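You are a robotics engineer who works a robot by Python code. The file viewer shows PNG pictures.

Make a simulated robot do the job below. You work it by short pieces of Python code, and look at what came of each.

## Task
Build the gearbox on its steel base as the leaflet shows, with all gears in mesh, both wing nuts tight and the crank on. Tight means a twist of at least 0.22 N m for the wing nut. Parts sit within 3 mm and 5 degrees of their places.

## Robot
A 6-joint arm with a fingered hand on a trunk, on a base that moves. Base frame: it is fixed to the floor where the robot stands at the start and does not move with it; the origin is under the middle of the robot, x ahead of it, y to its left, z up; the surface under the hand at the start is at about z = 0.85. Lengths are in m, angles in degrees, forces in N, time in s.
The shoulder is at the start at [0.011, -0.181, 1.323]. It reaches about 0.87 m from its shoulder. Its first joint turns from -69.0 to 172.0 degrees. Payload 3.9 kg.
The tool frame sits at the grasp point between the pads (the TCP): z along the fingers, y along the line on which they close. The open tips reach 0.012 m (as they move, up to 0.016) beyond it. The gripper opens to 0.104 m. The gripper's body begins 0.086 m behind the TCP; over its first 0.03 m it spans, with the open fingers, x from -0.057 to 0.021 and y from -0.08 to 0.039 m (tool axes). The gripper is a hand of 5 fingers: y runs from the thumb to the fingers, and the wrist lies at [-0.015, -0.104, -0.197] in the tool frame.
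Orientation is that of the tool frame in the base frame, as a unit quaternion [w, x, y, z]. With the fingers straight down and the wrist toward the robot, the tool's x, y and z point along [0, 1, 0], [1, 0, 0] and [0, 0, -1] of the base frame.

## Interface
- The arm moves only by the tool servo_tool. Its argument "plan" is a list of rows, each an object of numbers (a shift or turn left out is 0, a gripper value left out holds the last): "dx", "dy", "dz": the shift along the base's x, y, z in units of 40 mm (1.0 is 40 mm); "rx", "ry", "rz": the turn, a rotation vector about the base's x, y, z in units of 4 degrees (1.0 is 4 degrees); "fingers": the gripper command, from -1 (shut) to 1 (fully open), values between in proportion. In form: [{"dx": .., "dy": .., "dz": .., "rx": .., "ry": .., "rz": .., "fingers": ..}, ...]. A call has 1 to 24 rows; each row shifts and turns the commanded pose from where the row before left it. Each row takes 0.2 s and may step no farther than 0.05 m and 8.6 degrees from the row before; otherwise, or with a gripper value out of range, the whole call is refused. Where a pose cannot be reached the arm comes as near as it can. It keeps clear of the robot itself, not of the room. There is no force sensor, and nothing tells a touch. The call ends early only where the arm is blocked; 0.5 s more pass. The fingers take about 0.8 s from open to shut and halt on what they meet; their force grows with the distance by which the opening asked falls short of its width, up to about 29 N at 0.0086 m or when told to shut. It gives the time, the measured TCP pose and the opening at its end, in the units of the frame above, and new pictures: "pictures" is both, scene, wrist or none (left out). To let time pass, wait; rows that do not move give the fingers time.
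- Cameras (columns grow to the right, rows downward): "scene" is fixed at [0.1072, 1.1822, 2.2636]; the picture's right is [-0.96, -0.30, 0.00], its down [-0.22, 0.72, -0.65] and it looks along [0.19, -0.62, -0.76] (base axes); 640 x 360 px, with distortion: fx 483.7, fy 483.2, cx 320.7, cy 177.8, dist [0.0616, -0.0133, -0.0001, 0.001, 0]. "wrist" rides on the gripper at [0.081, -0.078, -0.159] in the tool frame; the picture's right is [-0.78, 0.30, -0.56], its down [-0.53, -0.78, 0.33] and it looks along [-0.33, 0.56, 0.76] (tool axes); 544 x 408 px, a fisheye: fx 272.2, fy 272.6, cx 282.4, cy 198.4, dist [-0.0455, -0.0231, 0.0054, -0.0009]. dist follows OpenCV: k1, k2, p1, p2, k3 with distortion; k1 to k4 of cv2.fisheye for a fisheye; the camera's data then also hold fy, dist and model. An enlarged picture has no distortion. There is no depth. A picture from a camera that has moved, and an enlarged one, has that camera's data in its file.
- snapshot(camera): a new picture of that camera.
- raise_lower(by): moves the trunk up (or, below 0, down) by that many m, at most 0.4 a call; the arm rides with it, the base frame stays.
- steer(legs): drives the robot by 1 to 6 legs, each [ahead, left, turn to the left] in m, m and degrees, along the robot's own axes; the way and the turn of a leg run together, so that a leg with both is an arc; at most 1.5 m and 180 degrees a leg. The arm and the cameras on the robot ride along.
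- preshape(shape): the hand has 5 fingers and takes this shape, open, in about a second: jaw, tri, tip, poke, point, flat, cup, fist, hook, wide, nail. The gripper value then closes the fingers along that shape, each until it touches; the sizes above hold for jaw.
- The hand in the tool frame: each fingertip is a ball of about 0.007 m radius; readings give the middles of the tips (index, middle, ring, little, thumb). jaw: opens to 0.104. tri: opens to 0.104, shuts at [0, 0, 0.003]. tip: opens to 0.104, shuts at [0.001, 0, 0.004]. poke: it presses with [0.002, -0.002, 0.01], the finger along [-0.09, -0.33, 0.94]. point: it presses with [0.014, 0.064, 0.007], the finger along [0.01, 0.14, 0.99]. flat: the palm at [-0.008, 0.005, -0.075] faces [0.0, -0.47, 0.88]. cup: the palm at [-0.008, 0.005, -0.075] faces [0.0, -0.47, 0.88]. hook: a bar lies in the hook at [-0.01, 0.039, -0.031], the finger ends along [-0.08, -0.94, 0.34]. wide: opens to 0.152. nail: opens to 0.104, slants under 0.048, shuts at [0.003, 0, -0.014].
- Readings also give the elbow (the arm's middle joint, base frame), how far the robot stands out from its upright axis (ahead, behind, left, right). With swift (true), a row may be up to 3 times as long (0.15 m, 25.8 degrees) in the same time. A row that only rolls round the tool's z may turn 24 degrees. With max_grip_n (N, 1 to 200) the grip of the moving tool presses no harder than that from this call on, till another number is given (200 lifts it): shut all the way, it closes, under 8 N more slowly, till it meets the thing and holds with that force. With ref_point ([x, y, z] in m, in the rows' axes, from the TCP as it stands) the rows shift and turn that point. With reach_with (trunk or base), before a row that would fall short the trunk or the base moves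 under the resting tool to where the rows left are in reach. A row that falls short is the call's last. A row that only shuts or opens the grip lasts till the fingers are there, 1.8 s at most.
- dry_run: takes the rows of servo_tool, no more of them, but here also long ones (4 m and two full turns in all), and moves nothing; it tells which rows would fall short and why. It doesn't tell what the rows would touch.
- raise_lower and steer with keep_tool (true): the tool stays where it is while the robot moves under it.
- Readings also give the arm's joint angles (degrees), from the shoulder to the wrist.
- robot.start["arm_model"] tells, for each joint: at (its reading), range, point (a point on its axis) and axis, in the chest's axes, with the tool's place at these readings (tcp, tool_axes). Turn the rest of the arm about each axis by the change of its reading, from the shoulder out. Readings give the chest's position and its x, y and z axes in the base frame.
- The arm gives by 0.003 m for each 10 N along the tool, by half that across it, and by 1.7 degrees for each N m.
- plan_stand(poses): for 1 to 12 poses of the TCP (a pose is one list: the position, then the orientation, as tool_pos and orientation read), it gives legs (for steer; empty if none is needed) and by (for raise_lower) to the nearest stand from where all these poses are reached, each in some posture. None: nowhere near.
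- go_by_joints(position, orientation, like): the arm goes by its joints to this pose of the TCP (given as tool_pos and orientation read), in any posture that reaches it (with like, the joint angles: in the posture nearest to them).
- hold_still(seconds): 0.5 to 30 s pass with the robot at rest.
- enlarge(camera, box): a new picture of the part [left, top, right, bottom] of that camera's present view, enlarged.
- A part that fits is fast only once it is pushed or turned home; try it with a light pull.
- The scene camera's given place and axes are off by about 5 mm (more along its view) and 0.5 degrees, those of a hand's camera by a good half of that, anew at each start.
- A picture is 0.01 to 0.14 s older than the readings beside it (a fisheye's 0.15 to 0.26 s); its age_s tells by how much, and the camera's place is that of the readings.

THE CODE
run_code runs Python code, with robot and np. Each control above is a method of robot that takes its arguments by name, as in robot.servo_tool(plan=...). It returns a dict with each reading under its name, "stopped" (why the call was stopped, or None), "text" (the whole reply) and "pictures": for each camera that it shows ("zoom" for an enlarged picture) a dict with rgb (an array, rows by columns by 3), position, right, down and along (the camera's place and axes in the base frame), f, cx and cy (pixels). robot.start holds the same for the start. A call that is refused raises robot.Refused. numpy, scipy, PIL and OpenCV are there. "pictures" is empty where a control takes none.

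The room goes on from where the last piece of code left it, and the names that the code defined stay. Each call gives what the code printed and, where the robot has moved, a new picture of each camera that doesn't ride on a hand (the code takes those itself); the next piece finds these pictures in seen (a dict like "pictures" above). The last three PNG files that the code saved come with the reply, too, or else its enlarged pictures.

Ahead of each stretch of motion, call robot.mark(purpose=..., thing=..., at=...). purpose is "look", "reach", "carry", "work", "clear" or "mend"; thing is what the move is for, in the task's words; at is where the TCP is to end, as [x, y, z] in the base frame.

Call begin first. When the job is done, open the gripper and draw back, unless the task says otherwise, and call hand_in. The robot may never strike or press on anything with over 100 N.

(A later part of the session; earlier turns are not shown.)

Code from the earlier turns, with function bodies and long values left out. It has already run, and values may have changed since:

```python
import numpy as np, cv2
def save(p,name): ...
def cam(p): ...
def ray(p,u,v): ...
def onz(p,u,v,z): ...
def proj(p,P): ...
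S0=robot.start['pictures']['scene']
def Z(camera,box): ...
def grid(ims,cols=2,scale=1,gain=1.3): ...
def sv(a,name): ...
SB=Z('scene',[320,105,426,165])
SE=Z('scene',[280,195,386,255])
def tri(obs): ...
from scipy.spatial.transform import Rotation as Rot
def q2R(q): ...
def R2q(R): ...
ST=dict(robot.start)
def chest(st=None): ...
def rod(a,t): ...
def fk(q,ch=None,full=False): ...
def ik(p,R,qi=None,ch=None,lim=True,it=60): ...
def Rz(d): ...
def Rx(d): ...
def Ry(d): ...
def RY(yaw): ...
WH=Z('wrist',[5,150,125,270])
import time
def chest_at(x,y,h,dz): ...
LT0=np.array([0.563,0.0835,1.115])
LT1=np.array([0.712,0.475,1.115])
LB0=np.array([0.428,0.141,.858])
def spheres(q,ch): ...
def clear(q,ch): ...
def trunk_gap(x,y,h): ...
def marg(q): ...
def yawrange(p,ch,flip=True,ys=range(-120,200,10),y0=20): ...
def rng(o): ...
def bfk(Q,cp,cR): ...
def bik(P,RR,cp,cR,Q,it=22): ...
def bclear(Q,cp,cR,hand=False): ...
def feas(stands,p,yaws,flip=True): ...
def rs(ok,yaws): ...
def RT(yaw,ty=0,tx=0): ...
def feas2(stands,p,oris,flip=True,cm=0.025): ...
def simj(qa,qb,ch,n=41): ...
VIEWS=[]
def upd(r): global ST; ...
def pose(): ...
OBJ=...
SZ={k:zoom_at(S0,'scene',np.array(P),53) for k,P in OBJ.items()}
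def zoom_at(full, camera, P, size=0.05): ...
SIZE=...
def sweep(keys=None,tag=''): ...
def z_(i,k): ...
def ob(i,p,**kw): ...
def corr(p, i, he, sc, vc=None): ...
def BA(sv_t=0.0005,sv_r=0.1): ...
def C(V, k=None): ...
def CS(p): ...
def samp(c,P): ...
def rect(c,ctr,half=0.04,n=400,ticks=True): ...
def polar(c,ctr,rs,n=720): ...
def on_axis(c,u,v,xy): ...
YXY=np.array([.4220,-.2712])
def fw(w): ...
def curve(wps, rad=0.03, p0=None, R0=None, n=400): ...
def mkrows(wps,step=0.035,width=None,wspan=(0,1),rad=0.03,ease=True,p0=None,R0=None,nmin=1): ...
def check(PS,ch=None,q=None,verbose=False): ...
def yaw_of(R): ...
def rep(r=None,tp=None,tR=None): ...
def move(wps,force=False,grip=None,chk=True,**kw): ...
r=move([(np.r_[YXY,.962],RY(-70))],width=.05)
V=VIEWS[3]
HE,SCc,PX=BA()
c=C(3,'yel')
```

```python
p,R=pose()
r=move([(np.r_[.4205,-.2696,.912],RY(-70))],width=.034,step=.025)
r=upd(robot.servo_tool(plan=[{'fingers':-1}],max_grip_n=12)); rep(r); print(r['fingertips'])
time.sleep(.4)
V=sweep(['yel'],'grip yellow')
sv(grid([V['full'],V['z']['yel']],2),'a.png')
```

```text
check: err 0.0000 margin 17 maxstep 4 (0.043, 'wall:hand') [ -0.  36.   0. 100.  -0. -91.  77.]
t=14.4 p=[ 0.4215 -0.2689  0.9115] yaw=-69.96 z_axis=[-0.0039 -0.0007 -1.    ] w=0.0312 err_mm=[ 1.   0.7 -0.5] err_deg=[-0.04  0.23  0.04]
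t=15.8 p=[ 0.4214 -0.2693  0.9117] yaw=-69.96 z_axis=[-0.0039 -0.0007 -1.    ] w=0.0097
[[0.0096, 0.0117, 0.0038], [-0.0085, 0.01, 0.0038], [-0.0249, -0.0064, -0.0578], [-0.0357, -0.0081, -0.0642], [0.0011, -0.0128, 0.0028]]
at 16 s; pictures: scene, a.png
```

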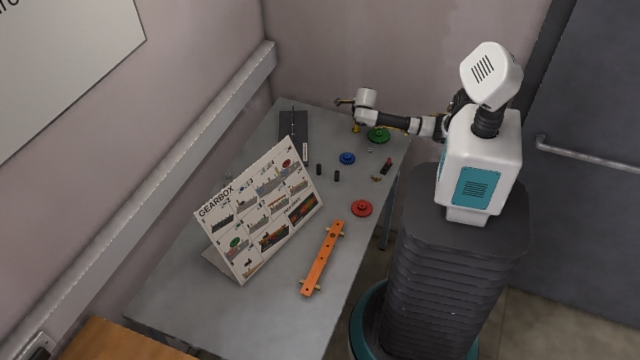

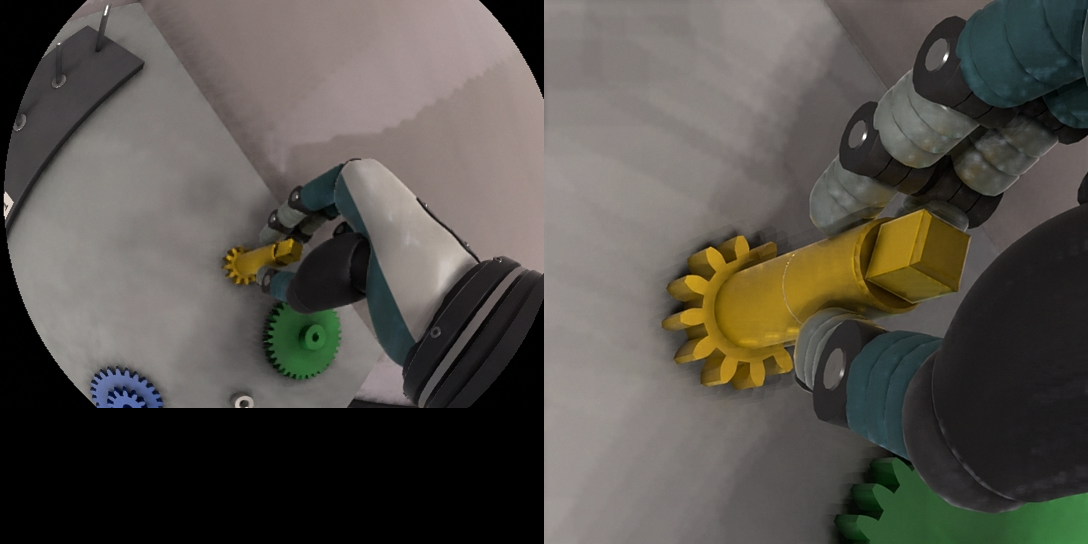

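```python
src=r'''
import numpy as np, cv2
from scipy.spatial.transform import Rotation as Rot
from scipy.optimize import least_squares
from scipy.ndimage import gaussian_filter1d, map_coordinates
def frame(P,o):
    # pose of object o from the parameter dict: position, tilt (rx, ry) and turn a
    R=Rot.from_rotvec([P.get(o+'.rx',0),P.get(o+'.ry',0),0]).as_matrix()@rod([0,0,1],P.get(o+'.a',0))
    return np.array([P[o+'.x'],P[o+'.y'],P[o+'.z']]),R
def circ(r,z,n=48,cx=0,cy=0):
    a=np.arange(n)*2*np.pi/n; c,s=np.cos(a),np.sin(a)
    return np.c_[cx+r*c,cy+r*s,np.full(n,z)],np.c_[c,s,np.zeros(n)]
def poly(vs,z,n=10,m=.12):
    Ps=[];Ns=[];vs=np.array(vs,float);ctr=vs.mean(0)
    for a,b in zip(vs,np.roll(vs,-1,0)):
        t=np.linspace(m,1-m,n)[:,None]; d=(b-a)/np.linalg.norm(b-a); nn=np.array([d[1],-d[0]]); nn*=np.sign(nn@((a+b)/2-ctr))
        Ps.append(np.c_[a+(b-a)*t,np.full(n,z)]); Ns.append(np.tile(np.r_[nn,0],(n,1)))
    return np.concatenate(Ps),np.concatenate(Ns)
def teeth(N,z,P,ph=0):
    m=.0025; rp=N*m/2; rb=rp*np.cos(np.radians(20)); inv=lambda a:np.tan(a)-a
    ra=rp+P['add']; rf=rp-P['ded']
    def half(r):
        r=np.maximum(r,rb); return (np.pi*m/2-P['bl'])/(2*rp)+inv(np.radians(20))-inv(np.arccos(rb/r))
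    rr=rp+np.array([-.0018,-.0004,.0008,.0017]); h=half(rr); dh=(half(rr+1e-5)-half(rr-1e-5))/2e-5
    Ps=[];Ns=[]
    for sg in (1,-1):
        Ps.append(np.c_[rr,sg*h]); v=np.c_[-rr*dh,sg*np.ones(4)]; Ns.append(v/np.linalg.norm(v,axis=1,keepdims=True))
    Ps.append([[ra,0],[rf,np.pi/N]]); Ns.append([[1,0],[1,0]])
    Ps=np.concatenate(Ps);Ns=np.concatenate(Ns)
    a=(ph+np.arange(N)[:,None]*2*np.pi/N+Ps[None,:,1]).ravel(); r=np.tile(Ps[:,0],N); nn=np.tile(Ns,(N,1)); c,s=np.cos(a),np.sin(a)
    return np.c_[r*c,r*s,np.full(len(a),z)],np.c_[nn[:,0]*c-nn[:,1]*s,nn[:,0]*s+nn[:,1]*c,np.zeros(len(a))]
def sil(r,z0,z1,cl,n=10,cx=0,cy=0):
    d=cl[:2]-[cx,cy]; D=np.linalg.norm(d); a0=np.arctan2(d[1],d[0]); b=np.arccos(min(r/D,.999)); Ps=[];Ns=[]
    for a in (a0+b,a0-b):
        Ps.append(np.c_[np.full(n,cx+r*np.cos(a)),np.full(n,cy+r*np.sin(a)),np.linspace(z0,z1,n)]); Ns.append(np.tile([np.cos(a),np.sin(a),0],(n,1)))
    return np.concatenate(Ps),np.concatenate(Ns)
def hidden(X,cl,r,z0,z1,cx=0,cy=0):
    # rays from X to the camera cl that pass through an upright cylinder
    d=cl-X; t0=np.maximum((z0-X[:,2])/d[:,2],0); t1=(z1-X[:,2])/d[:,2]
    q=X[:,:2]-[cx,cy]; t=np.clip(-(q*d[:,:2]).sum(1)/(d[:,:2]**2).sum(1),t0,np.maximum(t1,t0))
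    return (t1>t0+1e-6)&(np.linalg.norm(q+t[:,None]*d[:,:2],axis=1)<r)
def chan(im,kind):
    im=im.astype(np.float32);R,G,B=im[...,0],im[...,1],im[...,2]
    return {'yel':lambda:(R+G)/2-B,'blue':lambda:B-(R+G)/2,'red':lambda:R-np.maximum(G,B),'green':lambda:G-np.maximum(R,B),'org':lambda:R-B,'lum':lambda:(R+G+B)/3}[kind]()
def find_edges(c,X,Nn,T,kind,pol,w,thr,inside=None):
    uv=proj(c,X); t=proj(c,X+T*1e-4)-uv; t/=np.linalg.norm(t,axis=1,keepdims=True)+1e-12
    n=np.c_[t[:,1],-t[:,0]]; n*=np.sign(((proj(c,X+Nn*1e-4)-uv)*n).sum(1))[:,None]
    ch=chan(c['rgb'],kind);H,W=ch.shape; s=np.arange(-w-3,w+3.01,.5)
    pr=0
    for o in (-1,0,1):
        q=uv[:,None]+s[None,:,None]*n[:,None]+o*t[:,None]; pr=pr+map_coordinates(ch,[q[...,1],q[...,0]],order=1,mode='nearest')/3
    g=-gaussian_filter1d(pr,1.6,axis=1,order=1,mode='nearest')*2; g=np.abs(g) if pol==0 else g*pol
    sc=g*np.exp(-.5*(s/(1.2*w))**2); sc[:,:6]=-1; sc[:,-6:]=-1
    k=sc.argmax(1); i=np.arange(len(k)); k=np.clip(k,6,len(s)-7); a,b,d=g[i,k-1],g[i,k],g[i,k+1]
    off=s[k]+.5*np.clip(.5*(a-d)/np.minimum(a-2*b+d,-1e-6),-1,1)
    ok=(b>thr)&(b>=a)&(b>=d)&(uv[:,0]>w+2)&(uv[:,0]<W-w-3)&(uv[:,1]>w+2)&(uv[:,1]<H-w-3)&(((X-c['position'])@c['along'])>0.02)
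    if inside is not None:
        v=pr[i,k-4]; ok&=(v>inside[0])&(v<inside[1])
    return uv+off[:,None]*n,n,ok
def camof(P,S):
    p,V=S['p'],S['V']
    if V=='s': return corr(p,'s',None,np.array([P['sc%d'%i] for i in range(6)]))
    key=V['id']; c=corr(p,V,np.array([P['he%d'%i] for i in range(6)]),None,np.array([P.get('v%s.%d'%(key,i),0) for i in range(6)]))
    c['f']=c['f']*(1+P.get('fs',0)); return c
def elems(P,S,c=None):
    c=c or camof(P,S); out=[]
    for o,model in S['objs']:
        t,R=frame(P,o); cl=R.T@(c['position']-t)
        for e in model(P,cl):
            X,Nn=e['g']; T=np.tile([0,0,1.],(len(X),1)) if e.get('sil') else np.cross([0,0,1.],Nn)
            if 'T' in e: T=e['T']
            e=dict(e); e.update(X=X@R.T+t,N=Nn@R.T,T=T@R.T,o=o); out.append(e)
    return c,out
def match(P,S,wmm):
    c,es=elems(P,S); M=[]
    for e in es:
        dep=np.median((e['X']-c['position'])@c['along']); w=float(np.clip(wmm*1e-3*c['f']/max(dep,.05),1.5,40))
        uv,n,ok=find_edges(c,e['X'],e['N'],e['T'],e['kind'],e['pol'],w,e['thr'],e.get('inside'))
        if 'vis' in e: ok&=e['vis']()
        if 'mask' in S: ok&=S['mask'](uv,e)
        if e['name'] in S.get('skip',()): ok[:]=False
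        M.append((uv,n,ok))
    S['M']=M
def resid(P,S):
    c,es=elems(P,S)
    X=np.concatenate([e['X'][m[2]] for e,m in zip(es,S['M'])]); 
    if len(X)==0: return np.zeros(0)
    uv=np.concatenate([m[0][m[2]] for m in S['M']]); n=np.concatenate([m[1][m[2]] for m in S['M']])
    return ((proj(c,X)-uv)*n).sum(1)
def fit(P,shots,free,prior={},ws=(2,1,.5,.3),verbose=True,wt=.5):
    P=dict(P); P0=dict(P); free=list(free)
    for wmm in ws:
        for S in shots: match(P,S,wmm)
        for it in range(3):
            def f(PP): return [resid(PP,S) for S in shots]
            r0=f(P); r=np.concatenate(r0); J=np.zeros((len(r),len(free))); idx=np.r_[0,np.cumsum([len(a) for a in r0])]
            for j,k in enumerate(free):
                PP=dict(P); PP[k]=P.get(k,0)+1e-5
                for si,S in enumerate(shots):
                    if k[0]=='v' and (S['V']=='s' or not k.startswith('v%s.'%S['V']['id'])): continue
                    if '.' in k and k[0]!='v' and k.split('.')[0] not in [o for o,_ in S['objs']]: continue
                    J[idx[si]:idx[si+1],j]=(resid(PP,S)-r0[si])/1e-5
            sg=max(1.5*np.median(np.abs(r)),.25); W=wt**2/(1+(r/(1.5*sg))**2)/max(sg,.5)**2*.25
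            A=J.T@(J*W[:,None]); b=-J.T@(r*W)
            for j,k in enumerate(free):
                mu,sd=prior.get(k,(P0.get(k,0),.05 if k[-2:] in('.a','rx','ry') else .01)); A[j,j]+=1/sd**2; b[j]+=(mu-P.get(k,0))/sd**2
            dx=np.linalg.solve(A,b)
            for j,k in enumerate(free): P[k]=P.get(k,0)+dx[j]
    SD=dict(zip(free,np.sqrt(np.diag(np.linalg.inv(A)))))
    if verbose: print('fit:',' '.join('%d/%.2f'%(len(a),np.median(np.abs(a)) if len(a) else 0) for a in f(P)))
    return P,SD
def show(P,SD,keys=None):
    o=[]
    for k in keys or SD:
        ang=k[-2:] in('.a','rx','ry') or (k[:2] in('he','sc') and k[2] in '345') or (k[0]=='v' and k[-1] in '345') or k.endswith('ph')
        s=57.2958 if ang else 1e3; o.append('%s=%.2f(%.2f)'%(k,P.get(k,0)*s,SD.get(k,0)*s))
    print(' '.join(o))
def draw(P,S,gain=1.2):
    c,es=elems(P,S); im=np.clip(c['rgb']*gain,0,255).astype(np.uint8).copy()
    for j,e in enumerate(es):
        uv=proj(c,e['X']); ok=S['M'][j][2] if 'M' in S else np.zeros(len(uv),bool); vis=e['vis']() if 'vis' in e else np.ones(len(uv),bool)
        for (u,v),k,vv in zip(uv,ok,vis):
            if vv and 0<=u<im.shape[1] and 0<=v<im.shape[0]: cv2.circle(im,(int(u*8),int(v*8)),9,(0,255,255) if k else (255,0,255),-1,cv2.LINE_AA,3)
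    return im
'''
open('ef.py','w').write(src); exec(src)
for i,V in enumerate(VIEWS): V['id']=i
G={'add':.0025,'ded':.003,'bl':.0006,'fs':0,
 's1':-.05,'s2':0,'s3':.045,'s4':.0975,'s5':.1575,'s6':.2175,'h1':.067,'h2':.0405,'h3':.0545,'h4':.0545,'h5':.0545,'h6':.067,'rpin':.004,'rw':.009,'hw':.0008,'rtop':.003,
 'l0':-.0555,'l1':.0445,'l2':-.0405,'l3':-.056,'B.x':.6273,'B.y':-.067,'B.z':.863,'B.a':np.radians(-70.9),
 'hy':.012,'ry_':.009,'hy2':.073,'hy3':.085,'sq':.006,'yph':0,'tw':.010,'tp':.020,'rh':.0044,'rhub':.013}
for i in range(6): G['he%d'%i]=HE[i]; G['sc%d'%i]=SCc[i]
PN=[1,2,3,4,5,6]
def m_base(P,cl,pins=PN,wash=(2,3,4,5),label=True):
    E=[]
    def occ(X,own=None):
        h=np.zeros(len(X),bool)
        for j in PN:
            if j!=own: h|=hidden(X,cl,.0052,0,P['h%d'%j]+.001,P['s%d'%j])
        return ~h
    for j in wash:
        g=circ(P['rw'],P['hw'],40,P['s%d'%j]); E.append(dict(name='w%d'%j,g=g,kind='lum',pol=1,thr=4,vis=lambda g=g:occ(g[0])))
    for j in pins:
        g=sil(P['rpin'],.008,P['h%d'%j]-.003,cl,14,P['s%d'%j]); E.append(dict(name='p%d'%j,g=g,sil=True,kind='lum',pol=0,thr=2,vis=lambda g=g,j=j:occ(g[0],j)))
        g=circ(P['rtop'],P['h%d'%j],24,P['s%d'%j]); E.append(dict(name='t%d'%j,g=g,kind='lum',pol=0,thr=5,vis=lambda g=g:(g[1]@(cl-g[0].mean(0))/np.linalg.norm((cl-g[0].mean(0))[:2]))<-.3))
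    if label: E.append(dict(name='label',g=poly([(P['l0'],P['l2']),(P['l1'],P['l2']),(P['l1'],P['l3']),(P['l0'],P['l3'])],.0002,16,.06),kind='lum',pol=1,thr=15,inside=(110,256)))
    return E
def m_yel(P,cl):
    g=teeth(12,P['hy'],P,P['yph']); s=P['sq']
    E=[dict(name='teeth',g=g,kind='yel',pol=1,thr=3,inside=(45,256),vis=lambda:~hidden(g[0],cl,.0098,P['hy'],.09))]
    E.append(dict(name='shaft',g=sil(P['ry_'],.028,P['hy2']-.003,cl,20),sil=True,kind='yel',pol=1,thr=5,inside=(25,256)))
    g2=poly([(s,s),(-s,s),(-s,-s),(s,-s)],P['hy3'],8,.2)
    E.append(dict(name='sq',g=g2,kind='yel',pol=1,thr=5,inside=(25,256),vis=lambda:(g2[1]@cl)<0))
    return E
def m_gear(N,kind,hub=False):
    def m(P,cl):
        g=teeth(N,P['tw'],P); E=[dict(name='wheel',g=g,kind=kind,pol=1,thr=3,inside=(25,256),vis=lambda:~hidden(g[0],cl,.0145 if hub else .0185,P['tw'],P['tp']+.001))]
        if hub:
            g3=circ(P['rhub'],P['hhub'],40); E.append(dict(name='hub',g=g3,kind=kind,pol=0,thr=2,inside=(15,256)))
        else: E.append(dict(name='pinion',g=teeth(12,P['tp'],P,P.get(kind+'ph',0)),kind=kind,pol=1,thr=2.5,inside=(25,256)))
        E.append(dict(name='hole',g=circ(P['rh'],P['hhub'] if hub else P['tp'],24),kind=kind,pol=-1,thr=3))
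        return E
    return m
G['hhub']=.019
m_blue=m_gear(24,'blue');m_red=m_gear(30,'red');m_green=m_gear(36,'green',True)
def shot(V,k,*objs,**kw):
    if isinstance(V,(int,np.integer)): V=VIEWS[V]
    return dict(V=V,p=(V['z'][k] if isinstance(k,str) else k),objs=list(objs),**kw)
def phase(c,ctr,N,kind,dr=(0.0,.0006,.0012)):
    pl=chan(polar(c,ctr,N*.00125+np.array(dr)),kind).mean(0); a=np.arange(720)*2*np.pi/720
    return np.angle((pl*np.exp(1j*N*a)).sum())/N
for o,n,N,c in (('bl','blue',24,C(0,'blue')),('rd','red',30,C(1,'red')),('gr','green',36,C(3,'green'))):
    X=PX[n]; G[o+'.x'],G[o+'.y'],G[o+'.z']=X[0],X[1],.851; G[o+'.a']=phase(c,X-[0,0,.0095],N,n)
    if N<36: G[n+'ph']=phase(c,X,12,n)-G[o+'.a']
    print(o,np.degrees(G[o+'.a']),np.degrees(G.get(n+'ph',0)))
G.update({'ye.x':.4207,'ye.y':-.2702,'ye.z':.851,'ye.a':np.radians(20.5)})
print(np.degrees(phase(C(3,'yel'),[.4207,-.2702,.863],12,'yel')))
sv(grid([draw(G,shot(0,'p34',('B',m_base))),draw(G,shot(2,'p23',('B',m_base))),draw(G,shot(3,'yel',('ye',m_yel))),draw(G,shot(3,'blue',('bl',m_blue))),draw(G,shot(3,'green',('gr',m_green))),draw(G,shot(1,'red',('rd',m_red)))],3,gain=1),'a.png')
```

```text
bl 3.5296145362171325 8.4703926513727
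rd 3.283113794166629 5.998591825835102
gr 2.5167742927209495 0.0
-7.657087774130147
at 16 s; pictures: a.png
```

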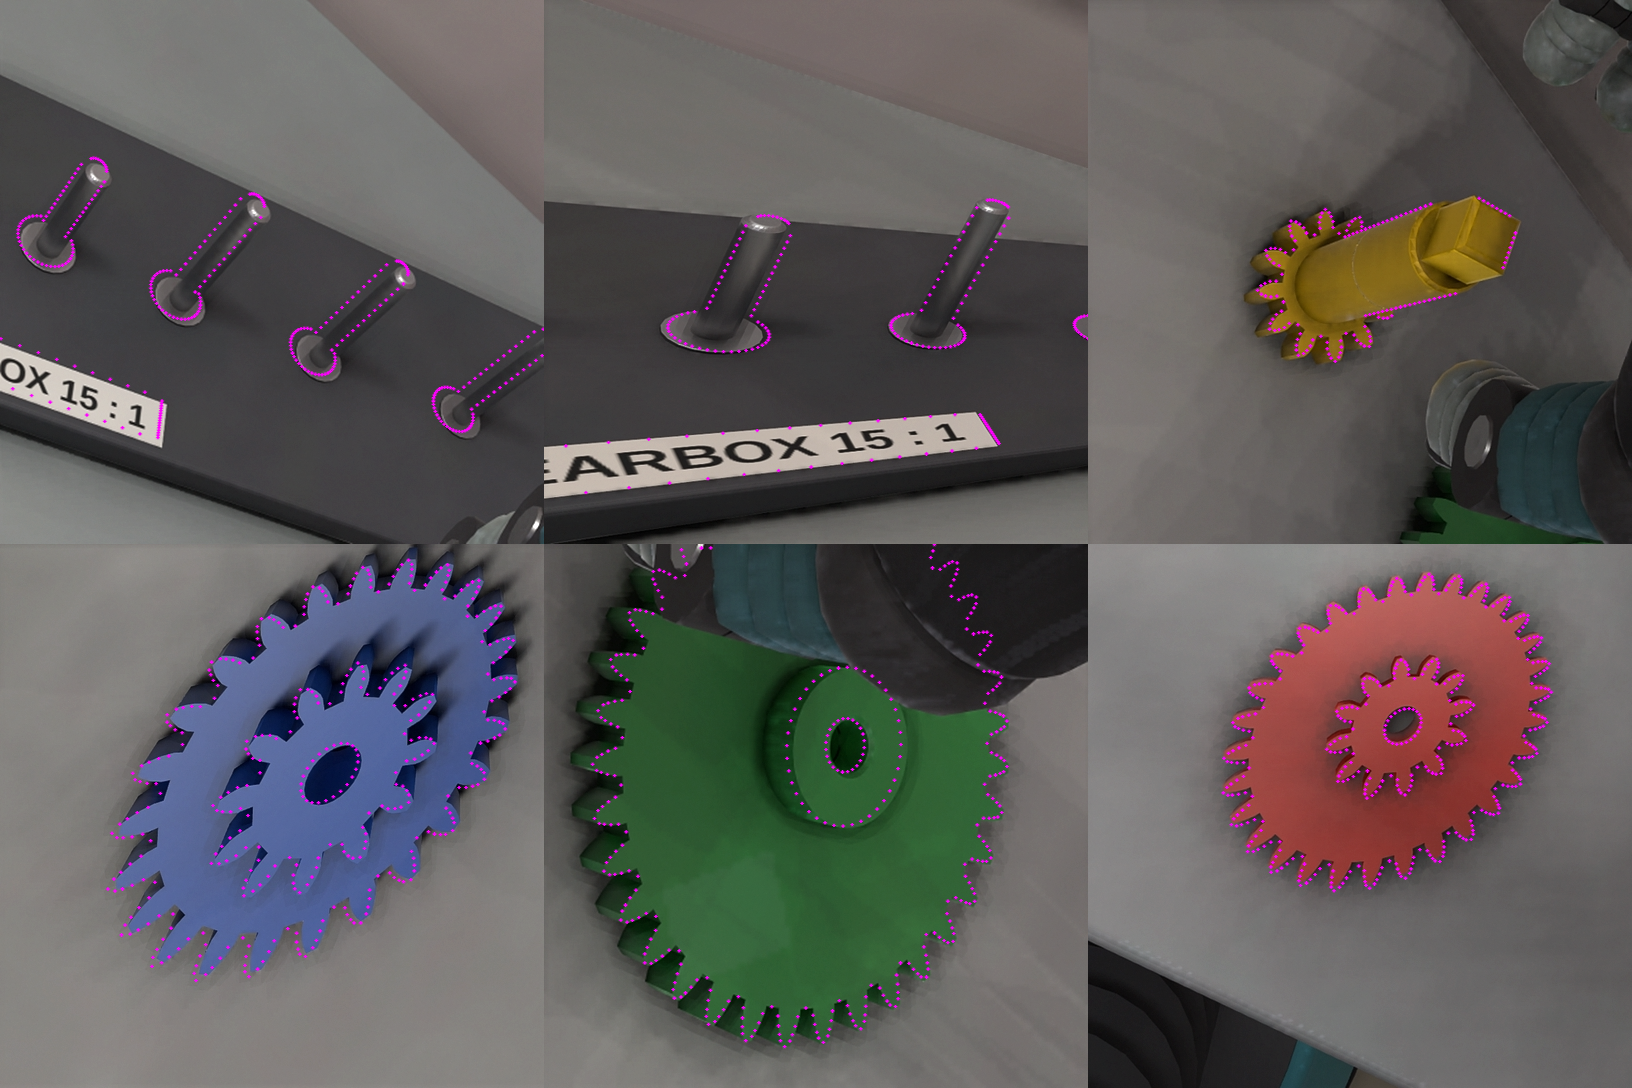

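```python
Bm=('B',m_base);BL=('bl',m_blue);RD=('rd',m_red);GR=('gr',m_green);YE=('ye',m_yel)
def sshot(p,*objs,**kw): return dict(V='s',p=p,objs=list(objs),**kw)
def leafmask(p):
    c=CS(p); pg=proj(c,[PX['leafT'],PX['leafT']+(LT1-LT0),LB0+(LT1-LT0)+[.008,.004,-.006],LB0+[.008,.004,-.006]]).astype(np.float32)
    return lambda uv,e: np.array([cv2.pointPolygonTest(pg,(float(u),float(v)),True)<-8 for u,v in uv])
SH0=[shot(0,'p12',Bm),shot(0,'p34',Bm),shot(0,'p56',Bm,skip=('p6',)),shot(0,'blue',BL),shot(0,'green',GR),shot(0,WH,RD),
 shot(1,'red',RD),shot(1,'green',GR),shot(1,'blue',BL),shot(1,'yel',YE,skip=('sq',)),shot(1,'sl1',Bm,skip=['p%d'%j for j in PN]+['t%d'%j for j in PN]+['w2','w3','w4','w5']),
 shot(2,'p1',Bm),shot(2,'p23',Bm),shot(2,'p45',Bm),shot(2,'p6',Bm),shot(2,'blue',BL),shot(2,'yel',YE,skip=('sq',)),
 shot(3,'p5',Bm),shot(3,'p4',Bm),shot(3,'blue',BL),shot(3,'green',GR),shot(3,'yel',YE),
 sshot(SZ['label'],Bm,BL,mask=leafmask(SZ['label'])),sshot(SZ['p56'],Bm,mask=leafmask(SZ['p56'])),sshot(SB,YE,GR,BL),sshot(SE,RD)]
G['yph']=np.radians(2)
def vkeys(i): return ['v%s.%d'%(i,j) for j in range(6)]
def mkprior(ids,st=.0006,sr=.12):
    pr={}
    for j in range(6):
        pr['he%d'%j]=(0,.003 if j<3 else np.radians(.3)); pr['sc%d'%j]=(0,.006 if j<3 else np.radians(.5))
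        for i in ids: pr['v%s.%d'%(i,j)]=(0,st if j<3 else np.radians(sr))
    pr['fs']=(0,.003); return pr
G['v0.1']=.001;G['v0.2']=.0004;G['v0.3']=np.radians(.106);G['v0.4']=np.radians(-.05);G['v0.5']=np.radians(.04)
G['v2.0']=-.00095;G['v2.1']=-.0011;G['v2.5']=np.radians(-.107);G['v3.0']=.0007;G['v3.1']=.00035;G['v3.2']=-.0004
CAL=['he%d'%i for i in range(6)]+['sc%d'%i for i in range(6)]
POS=[o+'.'+k for o in ('B','bl','rd','gr','ye') for k in 'xyza']
DIM=['add','ded','bl','s1','s6','h1','h2','h3','h4','h5','h6','rpin','rw','hw','rtop','l0','l1','l2','l3','hy','ry_','hy3','sq','yph','tp','rh','rhub','hhub','blueph','redph']
t=time.time()
G1,SD=fit(G,SH0,CAL+POS+['l0','l1','l2','l3','h2','h3','h4','h5']+sum([vkeys(i) for i in range(4)],[]),mkprior(range(4)),ws=(2.5,1.5))
G1,SD=fit(G1,SH0,CAL+POS+DIM+['fs']+sum([vkeys(i) for i in range(4)],[]),mkprior(range(4)),ws=(1.2,.7,.5)); show(G1,SD); print(time.time()-t)
sv(grid([draw(G1,SH0[i]) for i in (1,12,17,21,19,20)],3,gain=1),'a.png')
```

```text
fit: 193/0.22 270/0.30 92/0.67 337/0.60 258/0.27 291/0.29 399/0.45 376/0.37 113/1.37 118/0.47 22/0.65 89/0.61 166/0.36 116/0.84 41/1.18 330/0.49 105/0.58 118/0.45 123/0.23 325/0.57 203/0.53 128/0.51 336/0.26 120/0.46 566/0.27 330/0.23
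fit: 178/0.16 235/0.24 78/0.46 347/0.13 214/0.14 334/0.15 383/0.11 323/0.11 110/0.24 118/0.13 19/0.22 72/0.20 137/0.20 104/0.49 38/0.11 312/0.10 108/0.11 123/0.25 135/0.15 320/0.14 185/0.09 119/0.12 388/0.14 125/0.35 612/0.13 369/0.08
he0=-1.42(0.70) he1=1.04(0.67) he2=-1.51(0.95) he3=-0.16(0.07) he4=0.18(0.07) he5=-0.30(0.12) sc0=9.74(3.05) sc1=-7.66(1.81) sc2=-17.20(2.76) sc3=-0.01(0.07) sc4=-0.13(0.08) sc5=0.06(0.11) B.x=622.94(0.68) B.y=-68.46(0.95) B.z=865.10(1.02) B.a=-71.16(0.13) bl.x=408.49(0.58) bl.y=-100.97(0.68) bl.z=851.03(0.98) bl.a=3.78(0.12) rd.x=293.25(0.78) rd.y=122.24(0.68) rd.z=851.96(1.00) rd.a=3.28(0.13) gr.x=319.50(0.62) gr.y=-264.79(0.62) gr.z=850.99(0.99) gr.a=2.32(0.12) ye.x=419.23(0.63) ye.y=-269.74(0.69) ye.z=850.76(5.82) ye.a=19.83(0.59) add=2.12(0.04) ded=3.26(0.04) bl=0.43(0.03) s1=-49.97(0.11) s6=217.70(0.17) h1=66.99(10.00) h2=40.51(0.74) h3=54.62(0.71) h4=54.68(0.68) h5=51.97(0.53) h6=67.17(0.87) rpin=3.91(0.03) rw=8.92(0.04) hw=1.12(0.31) rtop=3.13(0.51) l0=-54.82(0.14) l1=44.80(0.18) l2=-39.72(0.29) l3=-55.75(0.29) hy=11.41(5.79) ry_=8.88(0.05) hy3=86.23(5.82) sq=5.08(0.47) yph=1.97(0.56) tp=22.00(0.09) rh=4.31(0.05) rhub=12.98(0.17) hhub=19.73(0.20) blueph=7.59(0.14) redph=6.01(0.23) fs=0.87(0.78) v0.0=0.37(0.47) v0.1=1.87(0.42) v0.2=0.48(0.35) v0.3=0.11(0.08) v0.4=0.08(0.07) v0.5=0.03(0.06) v1.0=-0.28(0.49) v1.1=-1.61(0.43) v1.2=-0.27(0.40) v1.3=0.07(0.07) v1.4=-0.01(0.07) v1.5=-0.01(0.06) v2.0=-0.93(0.50) v2.1=-0.94(0.42) v2.2=1.02(0.45) v2.3=-0.01(0.08) v2.4=0.01(0.08) v2.5=-0.08(0.07) v3.0=0.74(0.52) v3.1=0.76(0.54) v3.2=-1.05(0.36) v3.3=-0.10(0.08) v3.4=0.04(0.07) v3.5=0.08(0.06)
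79.67047667503357
at 16 s; pictures: a.png
```

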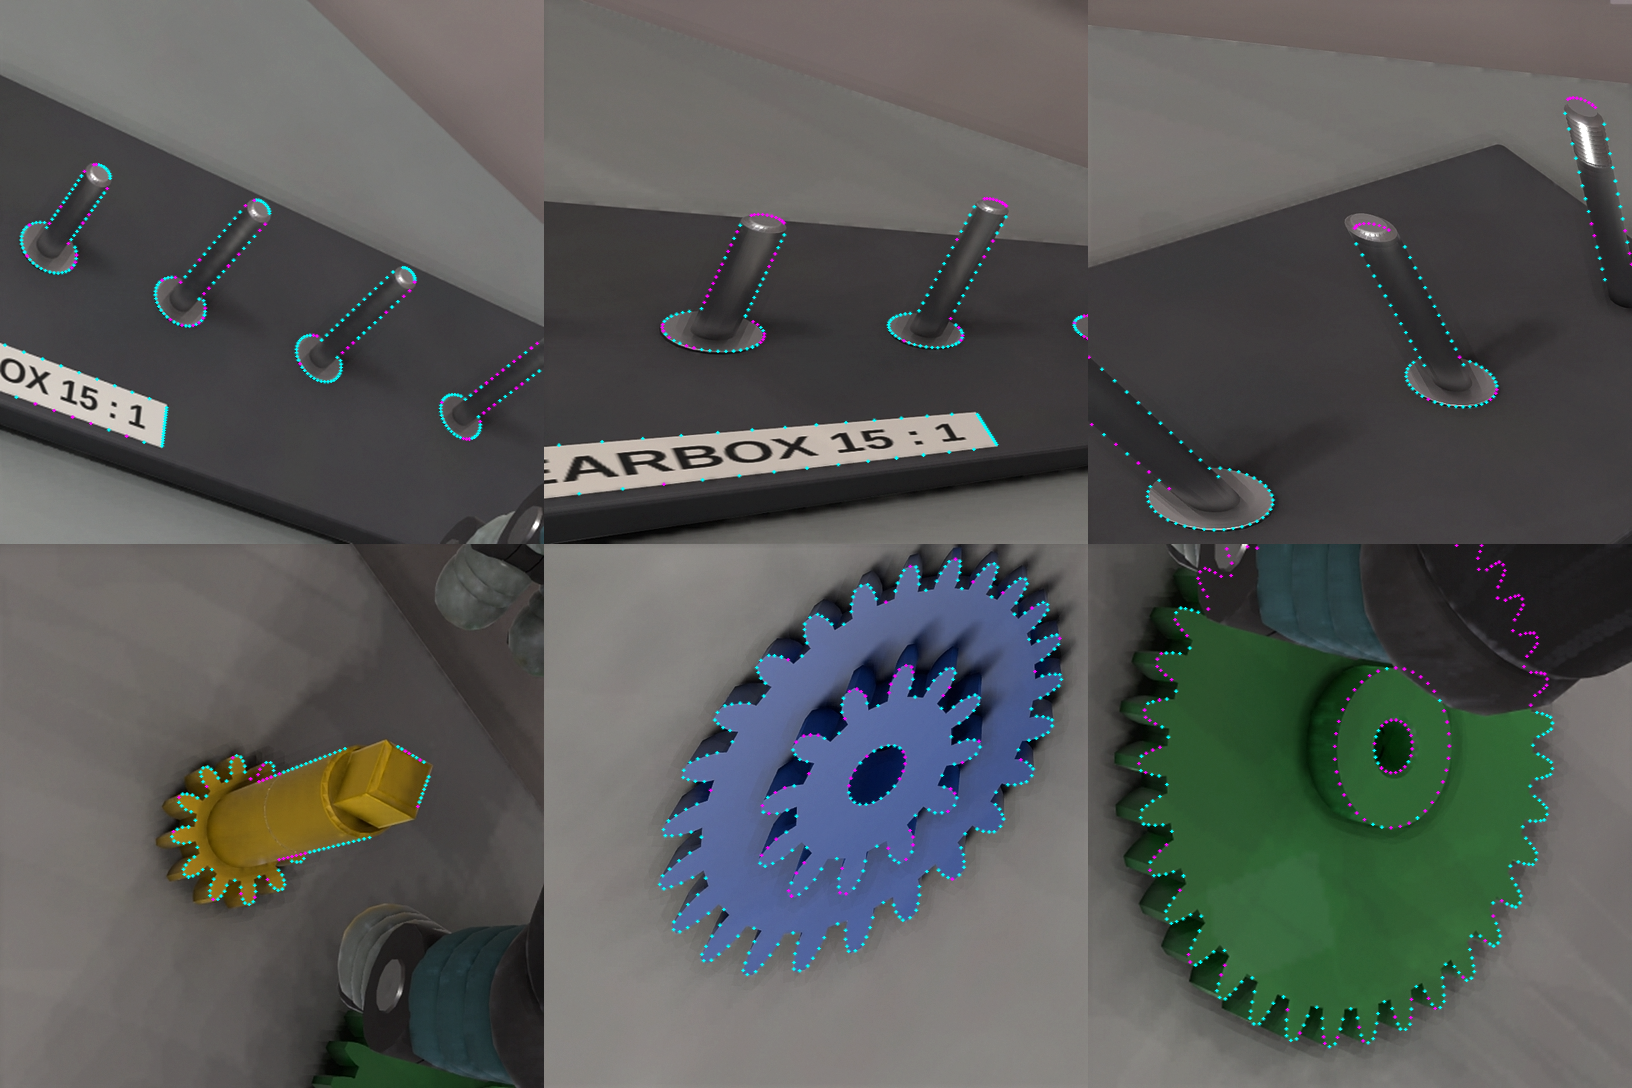

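```python
def elems(P,S,c=None):
    c=c or camof(P,S); out=[]; k=1+P.get('scale',0)
    for o,model in S['objs']:
        t,R=frame(P,o); cl=R.T@(c['position']-t)/k
        for e in model(P,cl):
            X,Nn=e['g']; T=np.tile([0,0,1.],(len(X),1)) if e.get('sil') else np.cross([0,0,1.],Nn)
            if 'T' in e: T=e['T']
            e=dict(e); e.update(X=k*X@R.T+t,N=Nn@R.T,T=T@R.T,o=o); out.append(e)
    return c,out
G1['h5']=G1['h4'];G1['h1']=G1['h6']
DIM2=[d for d in DIM if d not in('h5','h1','hy')]
pr=mkprior(range(4)); pr['scale']=(0,.03); pr['fs']=(0,.002)
G2,SD=fit(G1,SH0,CAL+POS+DIM2+['fs','scale']+sum([vkeys(i) for i in range(4)],[]),pr,ws=(.7,.5)); show(G2,SD)
```

```text
fit: 184/0.08 253/0.17 86/0.32 342/0.14 208/0.13 326/0.15 378/0.16 304/0.12 117/0.13 108/0.20 21/0.20 85/0.20 152/0.13 95/0.33 37/0.12 296/0.11 103/0.13 122/0.20 139/0.14 321/0.15 185/0.15 111/0.21 378/0.13 140/0.14 594/0.12 369/0.10
he0=0.47(0.80) he1=1.55(0.67) he2=-2.37(0.97) he3=-0.17(0.07) he4=0.15(0.07) he5=-0.36(0.12) sc0=7.10(3.10) sc1=5.66(3.33) sc2=-6.56(3.52) sc3=-0.04(0.07) sc4=-0.13(0.07) sc5=0.12(0.11) B.x=626.26(0.98) B.y=-67.08(0.99) B.z=863.19(1.09) B.a=-70.95(0.13) bl.x=409.89(0.65) bl.y=-100.33(0.70) bl.z=849.03(1.07) bl.a=3.84(0.12) rd.x=293.40(0.78) rd.y=124.68(0.87) rd.z=849.54(1.12) rd.a=3.34(0.13) gr.x=320.23(0.63) gr.y=-265.83(0.65) gr.z=849.08(1.07) gr.a=2.37(0.12) ye.x=420.89(0.71) ye.y=-270.77(0.72) ye.z=848.78(1.07) ye.a=19.91(0.60) add=2.00(0.05) ded=3.35(0.04) bl=0.51(0.03) s1=-49.64(0.09) s6=217.74(0.16) h2=40.66(0.37) h3=54.61(0.35) h4=54.62(0.28) h6=66.71(0.61) rpin=3.90(0.03) rw=8.89(0.04) hw=1.10(0.26) rtop=2.99(0.26) l0=-54.51(0.12) l1=44.78(0.16) l2=-39.49(0.26) l3=-55.45(0.26) ry_=8.85(0.05) hy3=85.96(0.98) sq=5.12(0.48) yph=1.95(0.56) tp=21.98(0.09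) rh=4.30(0.05) rhub=12.94(0.20) hhub=19.70(0.19) blueph=7.48(0.14) redph=6.02(0.24) fs=0.11(0.76) scale=13.22(2.38) v0.0=0.30(0.47) v0.1=1.26(0.44) v0.2=0.96(0.37) v0.3=0.02(0.08) v0.4=0.06(0.07) v0.5=0.03(0.06) v1.0=-0.17(0.49) v1.1=-0.57(0.50) v1.2=-0.08(0.40) v1.3=0.06(0.07) v1.4=0.03(0.07) v1.5=-0.01(0.06) v2.0=-1.11(0.50) v2.1=-1.31(0.43) v2.2=0.46(0.46) v2.3=-0.02(0.08) v2.4=-0.02(0.08) v2.5=-0.06(0.07) v3.0=0.88(0.52) v3.1=0.56(0.55) v3.2=-1.24(0.36) v3.3=-0.08(0.08) v3.4=-0.01(0.07) v3.5=0.07(0.06)
at 16 s; pictures: none, as the robot has not moved
```

```python
G=dict(G2); G['h5']=G['h4'];G['h1']=G['h6']; KS=1+G['scale']
HE=np.array([G['he%d'%i] for i in range(6)]); SCc=np.array([G['sc%d'%i] for i in range(6)])
def pin(j,P=None,top=True):
    P=P or G; t,R=frame(P,'B'); return t+KS*R@np.array([P['s%d'%j],0,P['h%d'%j] if top else 0])
for j in PN: print(j,pin(j))
VIEWS[4]['id']=4
def p6(o): return [o+'.'+k for k in ('x','y','z','a','rx','ry')]
def inhand(P,o,V):
    tp,R=V['pose']; t,Ro=frame(P,o); return R.T@(t-tp),R.T@Ro
def setpose(P,o,t,R):
    P[o+'.x'],P[o+'.y'],P[o+'.z']=t; ax=np.cross([0,0,1.],R[:,2]); s=np.linalg.norm(ax); rv=ax/max(s,1e-12)*np.arcsin(min(s,1))
    P[o+'.rx'],P[o+'.ry']=rv[:2]; Q=Rot.from_rotvec(-rv).as_matrix()@R; P[o+'.a']=np.arctan2(Q[1,0],Q[0,0])
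S=shot(4,'yel',YE); P4,SD=fit(G,[S],p6('ye'),ws=(2,1,.5)); show(P4,SD)
IH=inhand(P4,'ye',VIEWS[4]); print(IH[0]*1e3,IH[1][:,2])
CMD=[np.array([.4213,-.2699,.9113]),RY(-70)]
def move(wps,force=False,grip=None,chk=True,**kw):
    rows,PS=mkrows(wps,p0=CMD[0],R0=CMD[1],**kw)
    if chk and not check(PS) and not force: raise Exception('path check failed')
    for i in range(0,len(rows),24):
        a={'max_grip_n':grip} if grip else {}
        r=upd(robot.servo_tool(plan=rows[i:i+24],**a))
        if r['stopped']: print(r['text']); CMD[:]=pose(); return r
    CMD[:]=PS[-1]
    rep(r,*PS[-1]); return r
def sweep(keys=None,tag='',pts={}):
    time.sleep(.35)
    full=robot.snapshot(camera='wrist')['pictures']['wrist']
    V={'full':full,'pose':pose(),'st':dict(ST),'tag':tag,'z':{},'id':len(VIEWS)}
    VIEWS.append(V)
    for k in (keys or []): addz(V,k,OBJ[k],SIZE.get(k,.05))
    for k,(P,s) in pts.items(): addz(V,k,P,s)
    return V
def addz(V,k,P,s):
    P=np.array(P); d=P-V['full']['position']
    if d@V['full']['along']/np.linalg.norm(d)<0.5: return
    try: z=zoom_at(C(V),'wrist',P,s)
    except robot.Refused as e: z=None
    if z is not None: V['z'][k]=z
Rt=RY(19.1); tgt=pin(2)+[0,0,.005]-Rt@IH[0]; print(tgt)
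robot.mark(purpose='carry',thing='yellow pinion shaft',at=[float(x) for x in tgt-[0,0,.045]])
r=move([([.425,-.262,.955],RY(-68)),([.53,-.15,.985],RY(-15)),(tgt+[0,0,.004],Rt),(tgt,Rt)])
V=sweep(tag='yellow over pin2',pts={'a':(pin(2)+[0,0,.0],.035),'b':(pin(2)+[0,0,.05],.045),'w2':(pin(2,top=False),.03),'p1':(pin(1)-[0,0,.03],.045),'p3':(pin(3)-[0,0,.03],.04),'label':([.575,-.065,.863],.06)})
sv(grid([V['full']]+[V['z'][k] for k in ('a','b','w2','label','p3')],3,.8),'a.png')
```

```text
1 [ 0.6098 -0.0195  0.9308]
2 [ 0.6263 -0.0671  0.9044]
3 [ 0.6411 -0.1102  0.9185]
4 [ 0.6585 -0.1605  0.9185]
5 [ 0.6783 -0.2179  0.9185]
6 [ 0.6983 -0.2756  0.9308]
fit: 9/0.13
ye.x=420.67(1.71) ye.y=-270.54(2.67) ye.z=848.45(6.33) ye.a=20.09(2.45) ye.rx=0.44(2.31) ye.ry=0.18(1.32)
[-0.8645  0.9584 63.2547] [-0.0037  0.0076 -1.    ]
[ 0.6251 -0.0666  0.9726]
check: err 0.0000 margin 20 maxstep 8 (0.043, 'wall:hand') [ 36.  16.   0.  79.  26. -79. -17.]
t=19.6 p=[ 0.6271 -0.0662  0.9726] yaw=18.96 z_axis=[ 0.0019  0.006  -1.    ] w=0.0092 err_mm=[ 2.   0.4 -0. ] err_deg=[ 0.35 -0.11 -0.14]
at 20 s; pictures: scene, a.png
```

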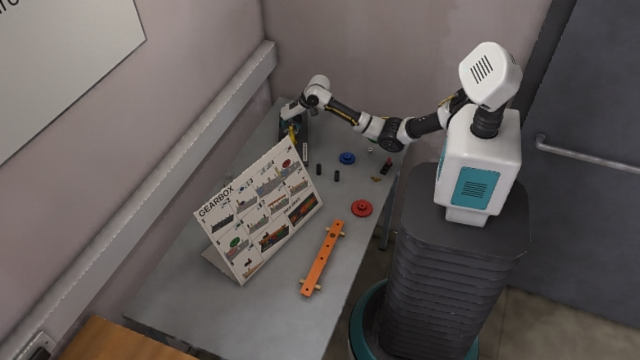

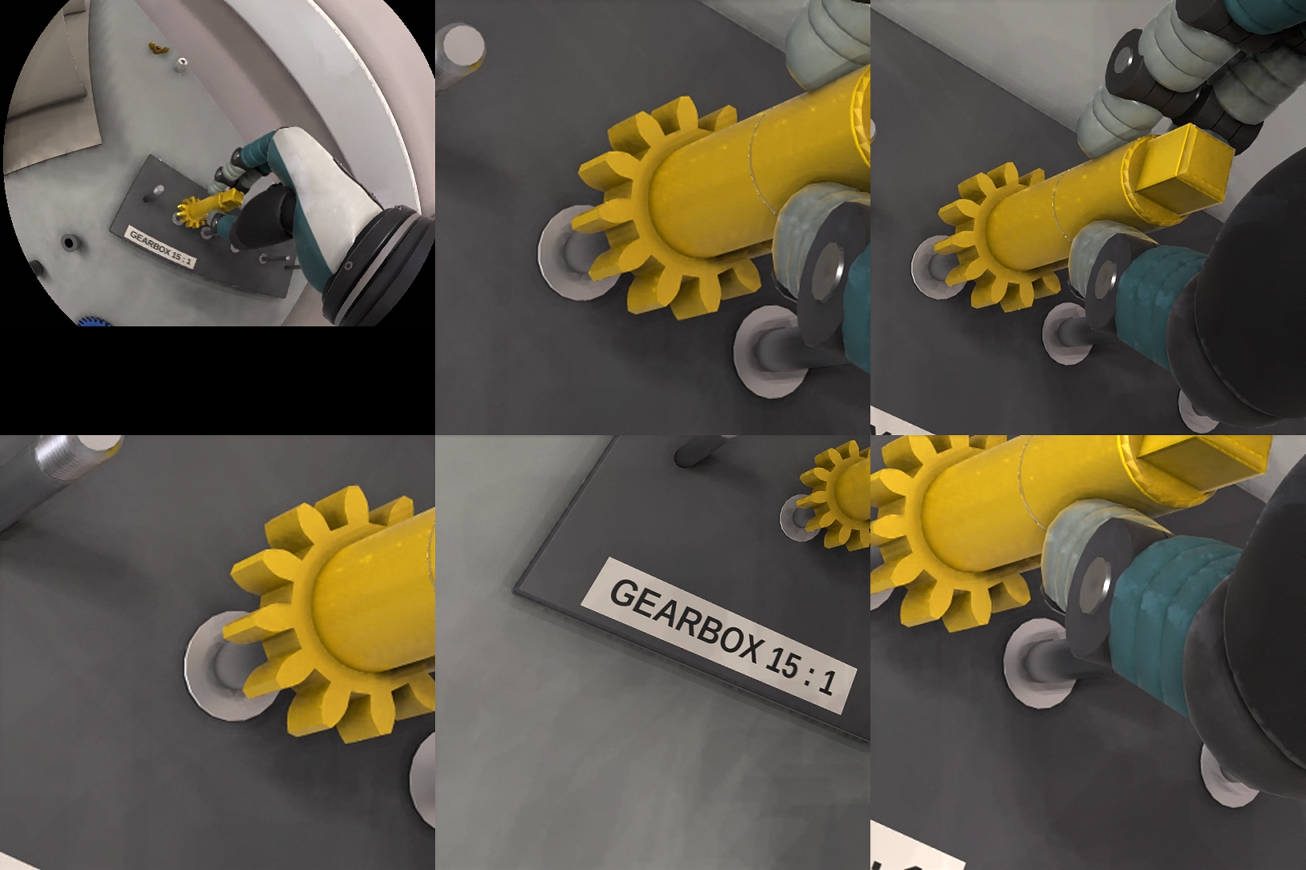

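```python
def greymask(p,thr=28,rad=5):
    im=p['rgb'].astype(np.int16); sat=(im.max(2)-im.min(2)>thr).astype(np.uint8); m=cv2.dilate(sat,np.ones((2*rad+1,2*rad+1),np.uint8))
    def f(uv,e):
        if e['o']!='B' or e['name']=='label': return np.ones(len(uv),bool)
        q=np.clip(np.round(np.nan_to_num(uv)).astype(int),0,[m.shape[1]-1,m.shape[0]-1]); return m[q[:,1],q[:,0]]==0
    return f
def bshot(V,k,only,*objs):
    S=shot(V,k,Bm,*objs); S['mask']=greymask(S['p']); S['skip']=[a+str(j) for a in 'wpt' for j in PN if a+str(j) not in only]+([] if 'label' in only else ['label']); return S
V=VIEWS[5]
addz(V,'p5',pin(5)-[0,0,.04],.04); addz(V,'p6',pin(6)-[0,0,.04],.04); addz(V,'tall',PX['tall']-[0,0,.012],.025); addz(V,'nut2',[.812,.185,.86],.035); addz(V,'sl1',PX['sl1']-[0,0,.02],.03)
SB5=[bshot(V,'w2',['w2','p1']),bshot(V,'p3',['w3','w4','p3','label']),bshot(V,'label',['label','p1','w2']),bshot(V,'p1',['p1','t1','w2']),bshot(V,'p5',['w5','p5','p6'])]
P5,SD=fit(G,SB5,vkeys(5),mkprior([5],.002,.25),ws=(3,1.5,.7,.4)); show(P5,SD)
tp,R=V['pose']; setpose(P5,'ye',tp+R@IH[0]+[P5['v5.%d'%i] for i in range(3)],R@IH[1])
SY=[shot(V,'a',YE),shot(V,'b',YE)]
P5,SD=fit(P5,SY,p6('ye'),ws=(3,1.5,.7,.4)); show(P5,SD)
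sv(grid([draw(P5,s) for s in SB5[:2]+SB5[3:]+SY[1:]]+[draw(P4,S)],3,gain=1),'a.png')
```

```text
fit: 4/0.61 7/0.52 4/0.95 5/0.33 6/1.31
v5.0=0.78(0.61) v5.1=1.95(0.39) v5.2=-0.75(1.16) v5.3=0.09(0.22) v5.4=-0.01(0.23) v5.5=0.03(0.20)
fit: 9/0.62 18/0.49
ye.x=630.91(1.23) ye.y=-67.32(0.66) ye.z=902.41(2.98) ye.a=108.06(1.98) ye.rx=0.37(0.69) ye.ry=0.56(0.96)
at 20 s; pictures: a.png
```

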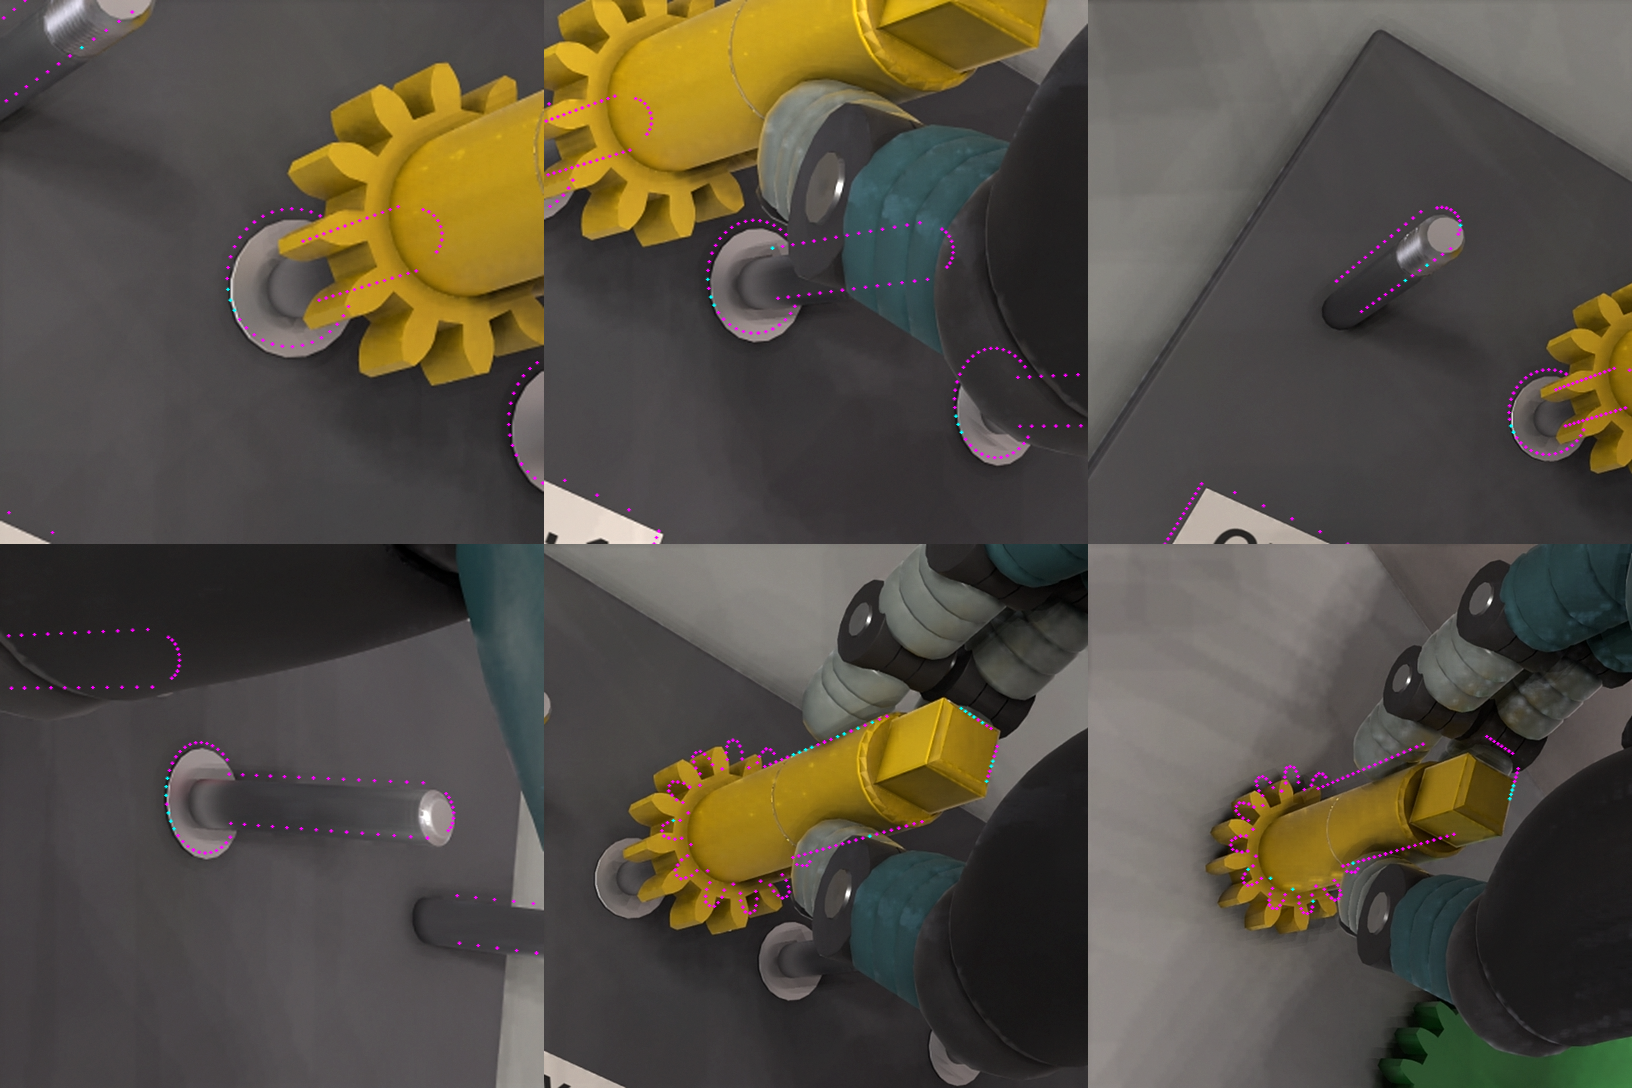

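```python
i0=src.index('def fit(');i1=src.index('def show(')
exec(src[i0:i1].replace("/max(sg,.5)**2*.25","").replace("for wmm in ws:","for wmm in (ws[0],)+tuple(ws):"))
P5,SD=fit(G,SB5,vkeys(5),mkprior([5],.002,.25),ws=(3,1.5,.7,.4)); show(P5,SD)
P4,SD=fit(G,[S],p6('ye'),ws=(4,2,1,.5)); show(P4,SD)
IH=inhand(P4,'ye',VIEWS[4]); print(IH[0]*1e3,IH[1][:,2])
tp,R=V['pose']; setpose(P5,'ye',tp+R@IH[0]+[P5['v5.%d'%i] for i in range(3)],R@IH[1])
P5,SD=fit(P5,SY,p6('ye'),ws=(3,1.5,.7,.4)); show(P5,SD)
sv(grid([draw(P5,s) for s in SB5[:2]+SB5[3:]+SY[1:]]+[draw(P4,S)],3,gain=1),'a.png')
```

```text
fit: 33/0.46 54/0.36 73/0.22 57/0.27 45/0.25
v5.0=1.38(0.21) v5.1=3.56(0.13) v5.2=-0.59(0.34) v5.3=-0.06(0.10) v5.4=-0.03(0.10) v5.5=-0.09(0.03)
fit: 66/0.22
ye.x=419.21(0.39) ye.y=-267.41(0.91) ye.z=848.23(2.00) ye.a=21.29(0.47) ye.rx=-0.40(0.48) ye.ry=-0.13(0.33)
[-1.1598 -2.4864 63.4768] [-0.0036 -0.0081 -1.    ]
fit: 84/0.26 81/0.26
ye.x=624.63(0.25) ye.y=-63.88(0.14) ye.z=910.07(0.60) ye.a=109.61(0.17) ye.rx=-0.43(0.12) ye.ry=1.35(0.19)
at 20 s; pictures: a.png
```

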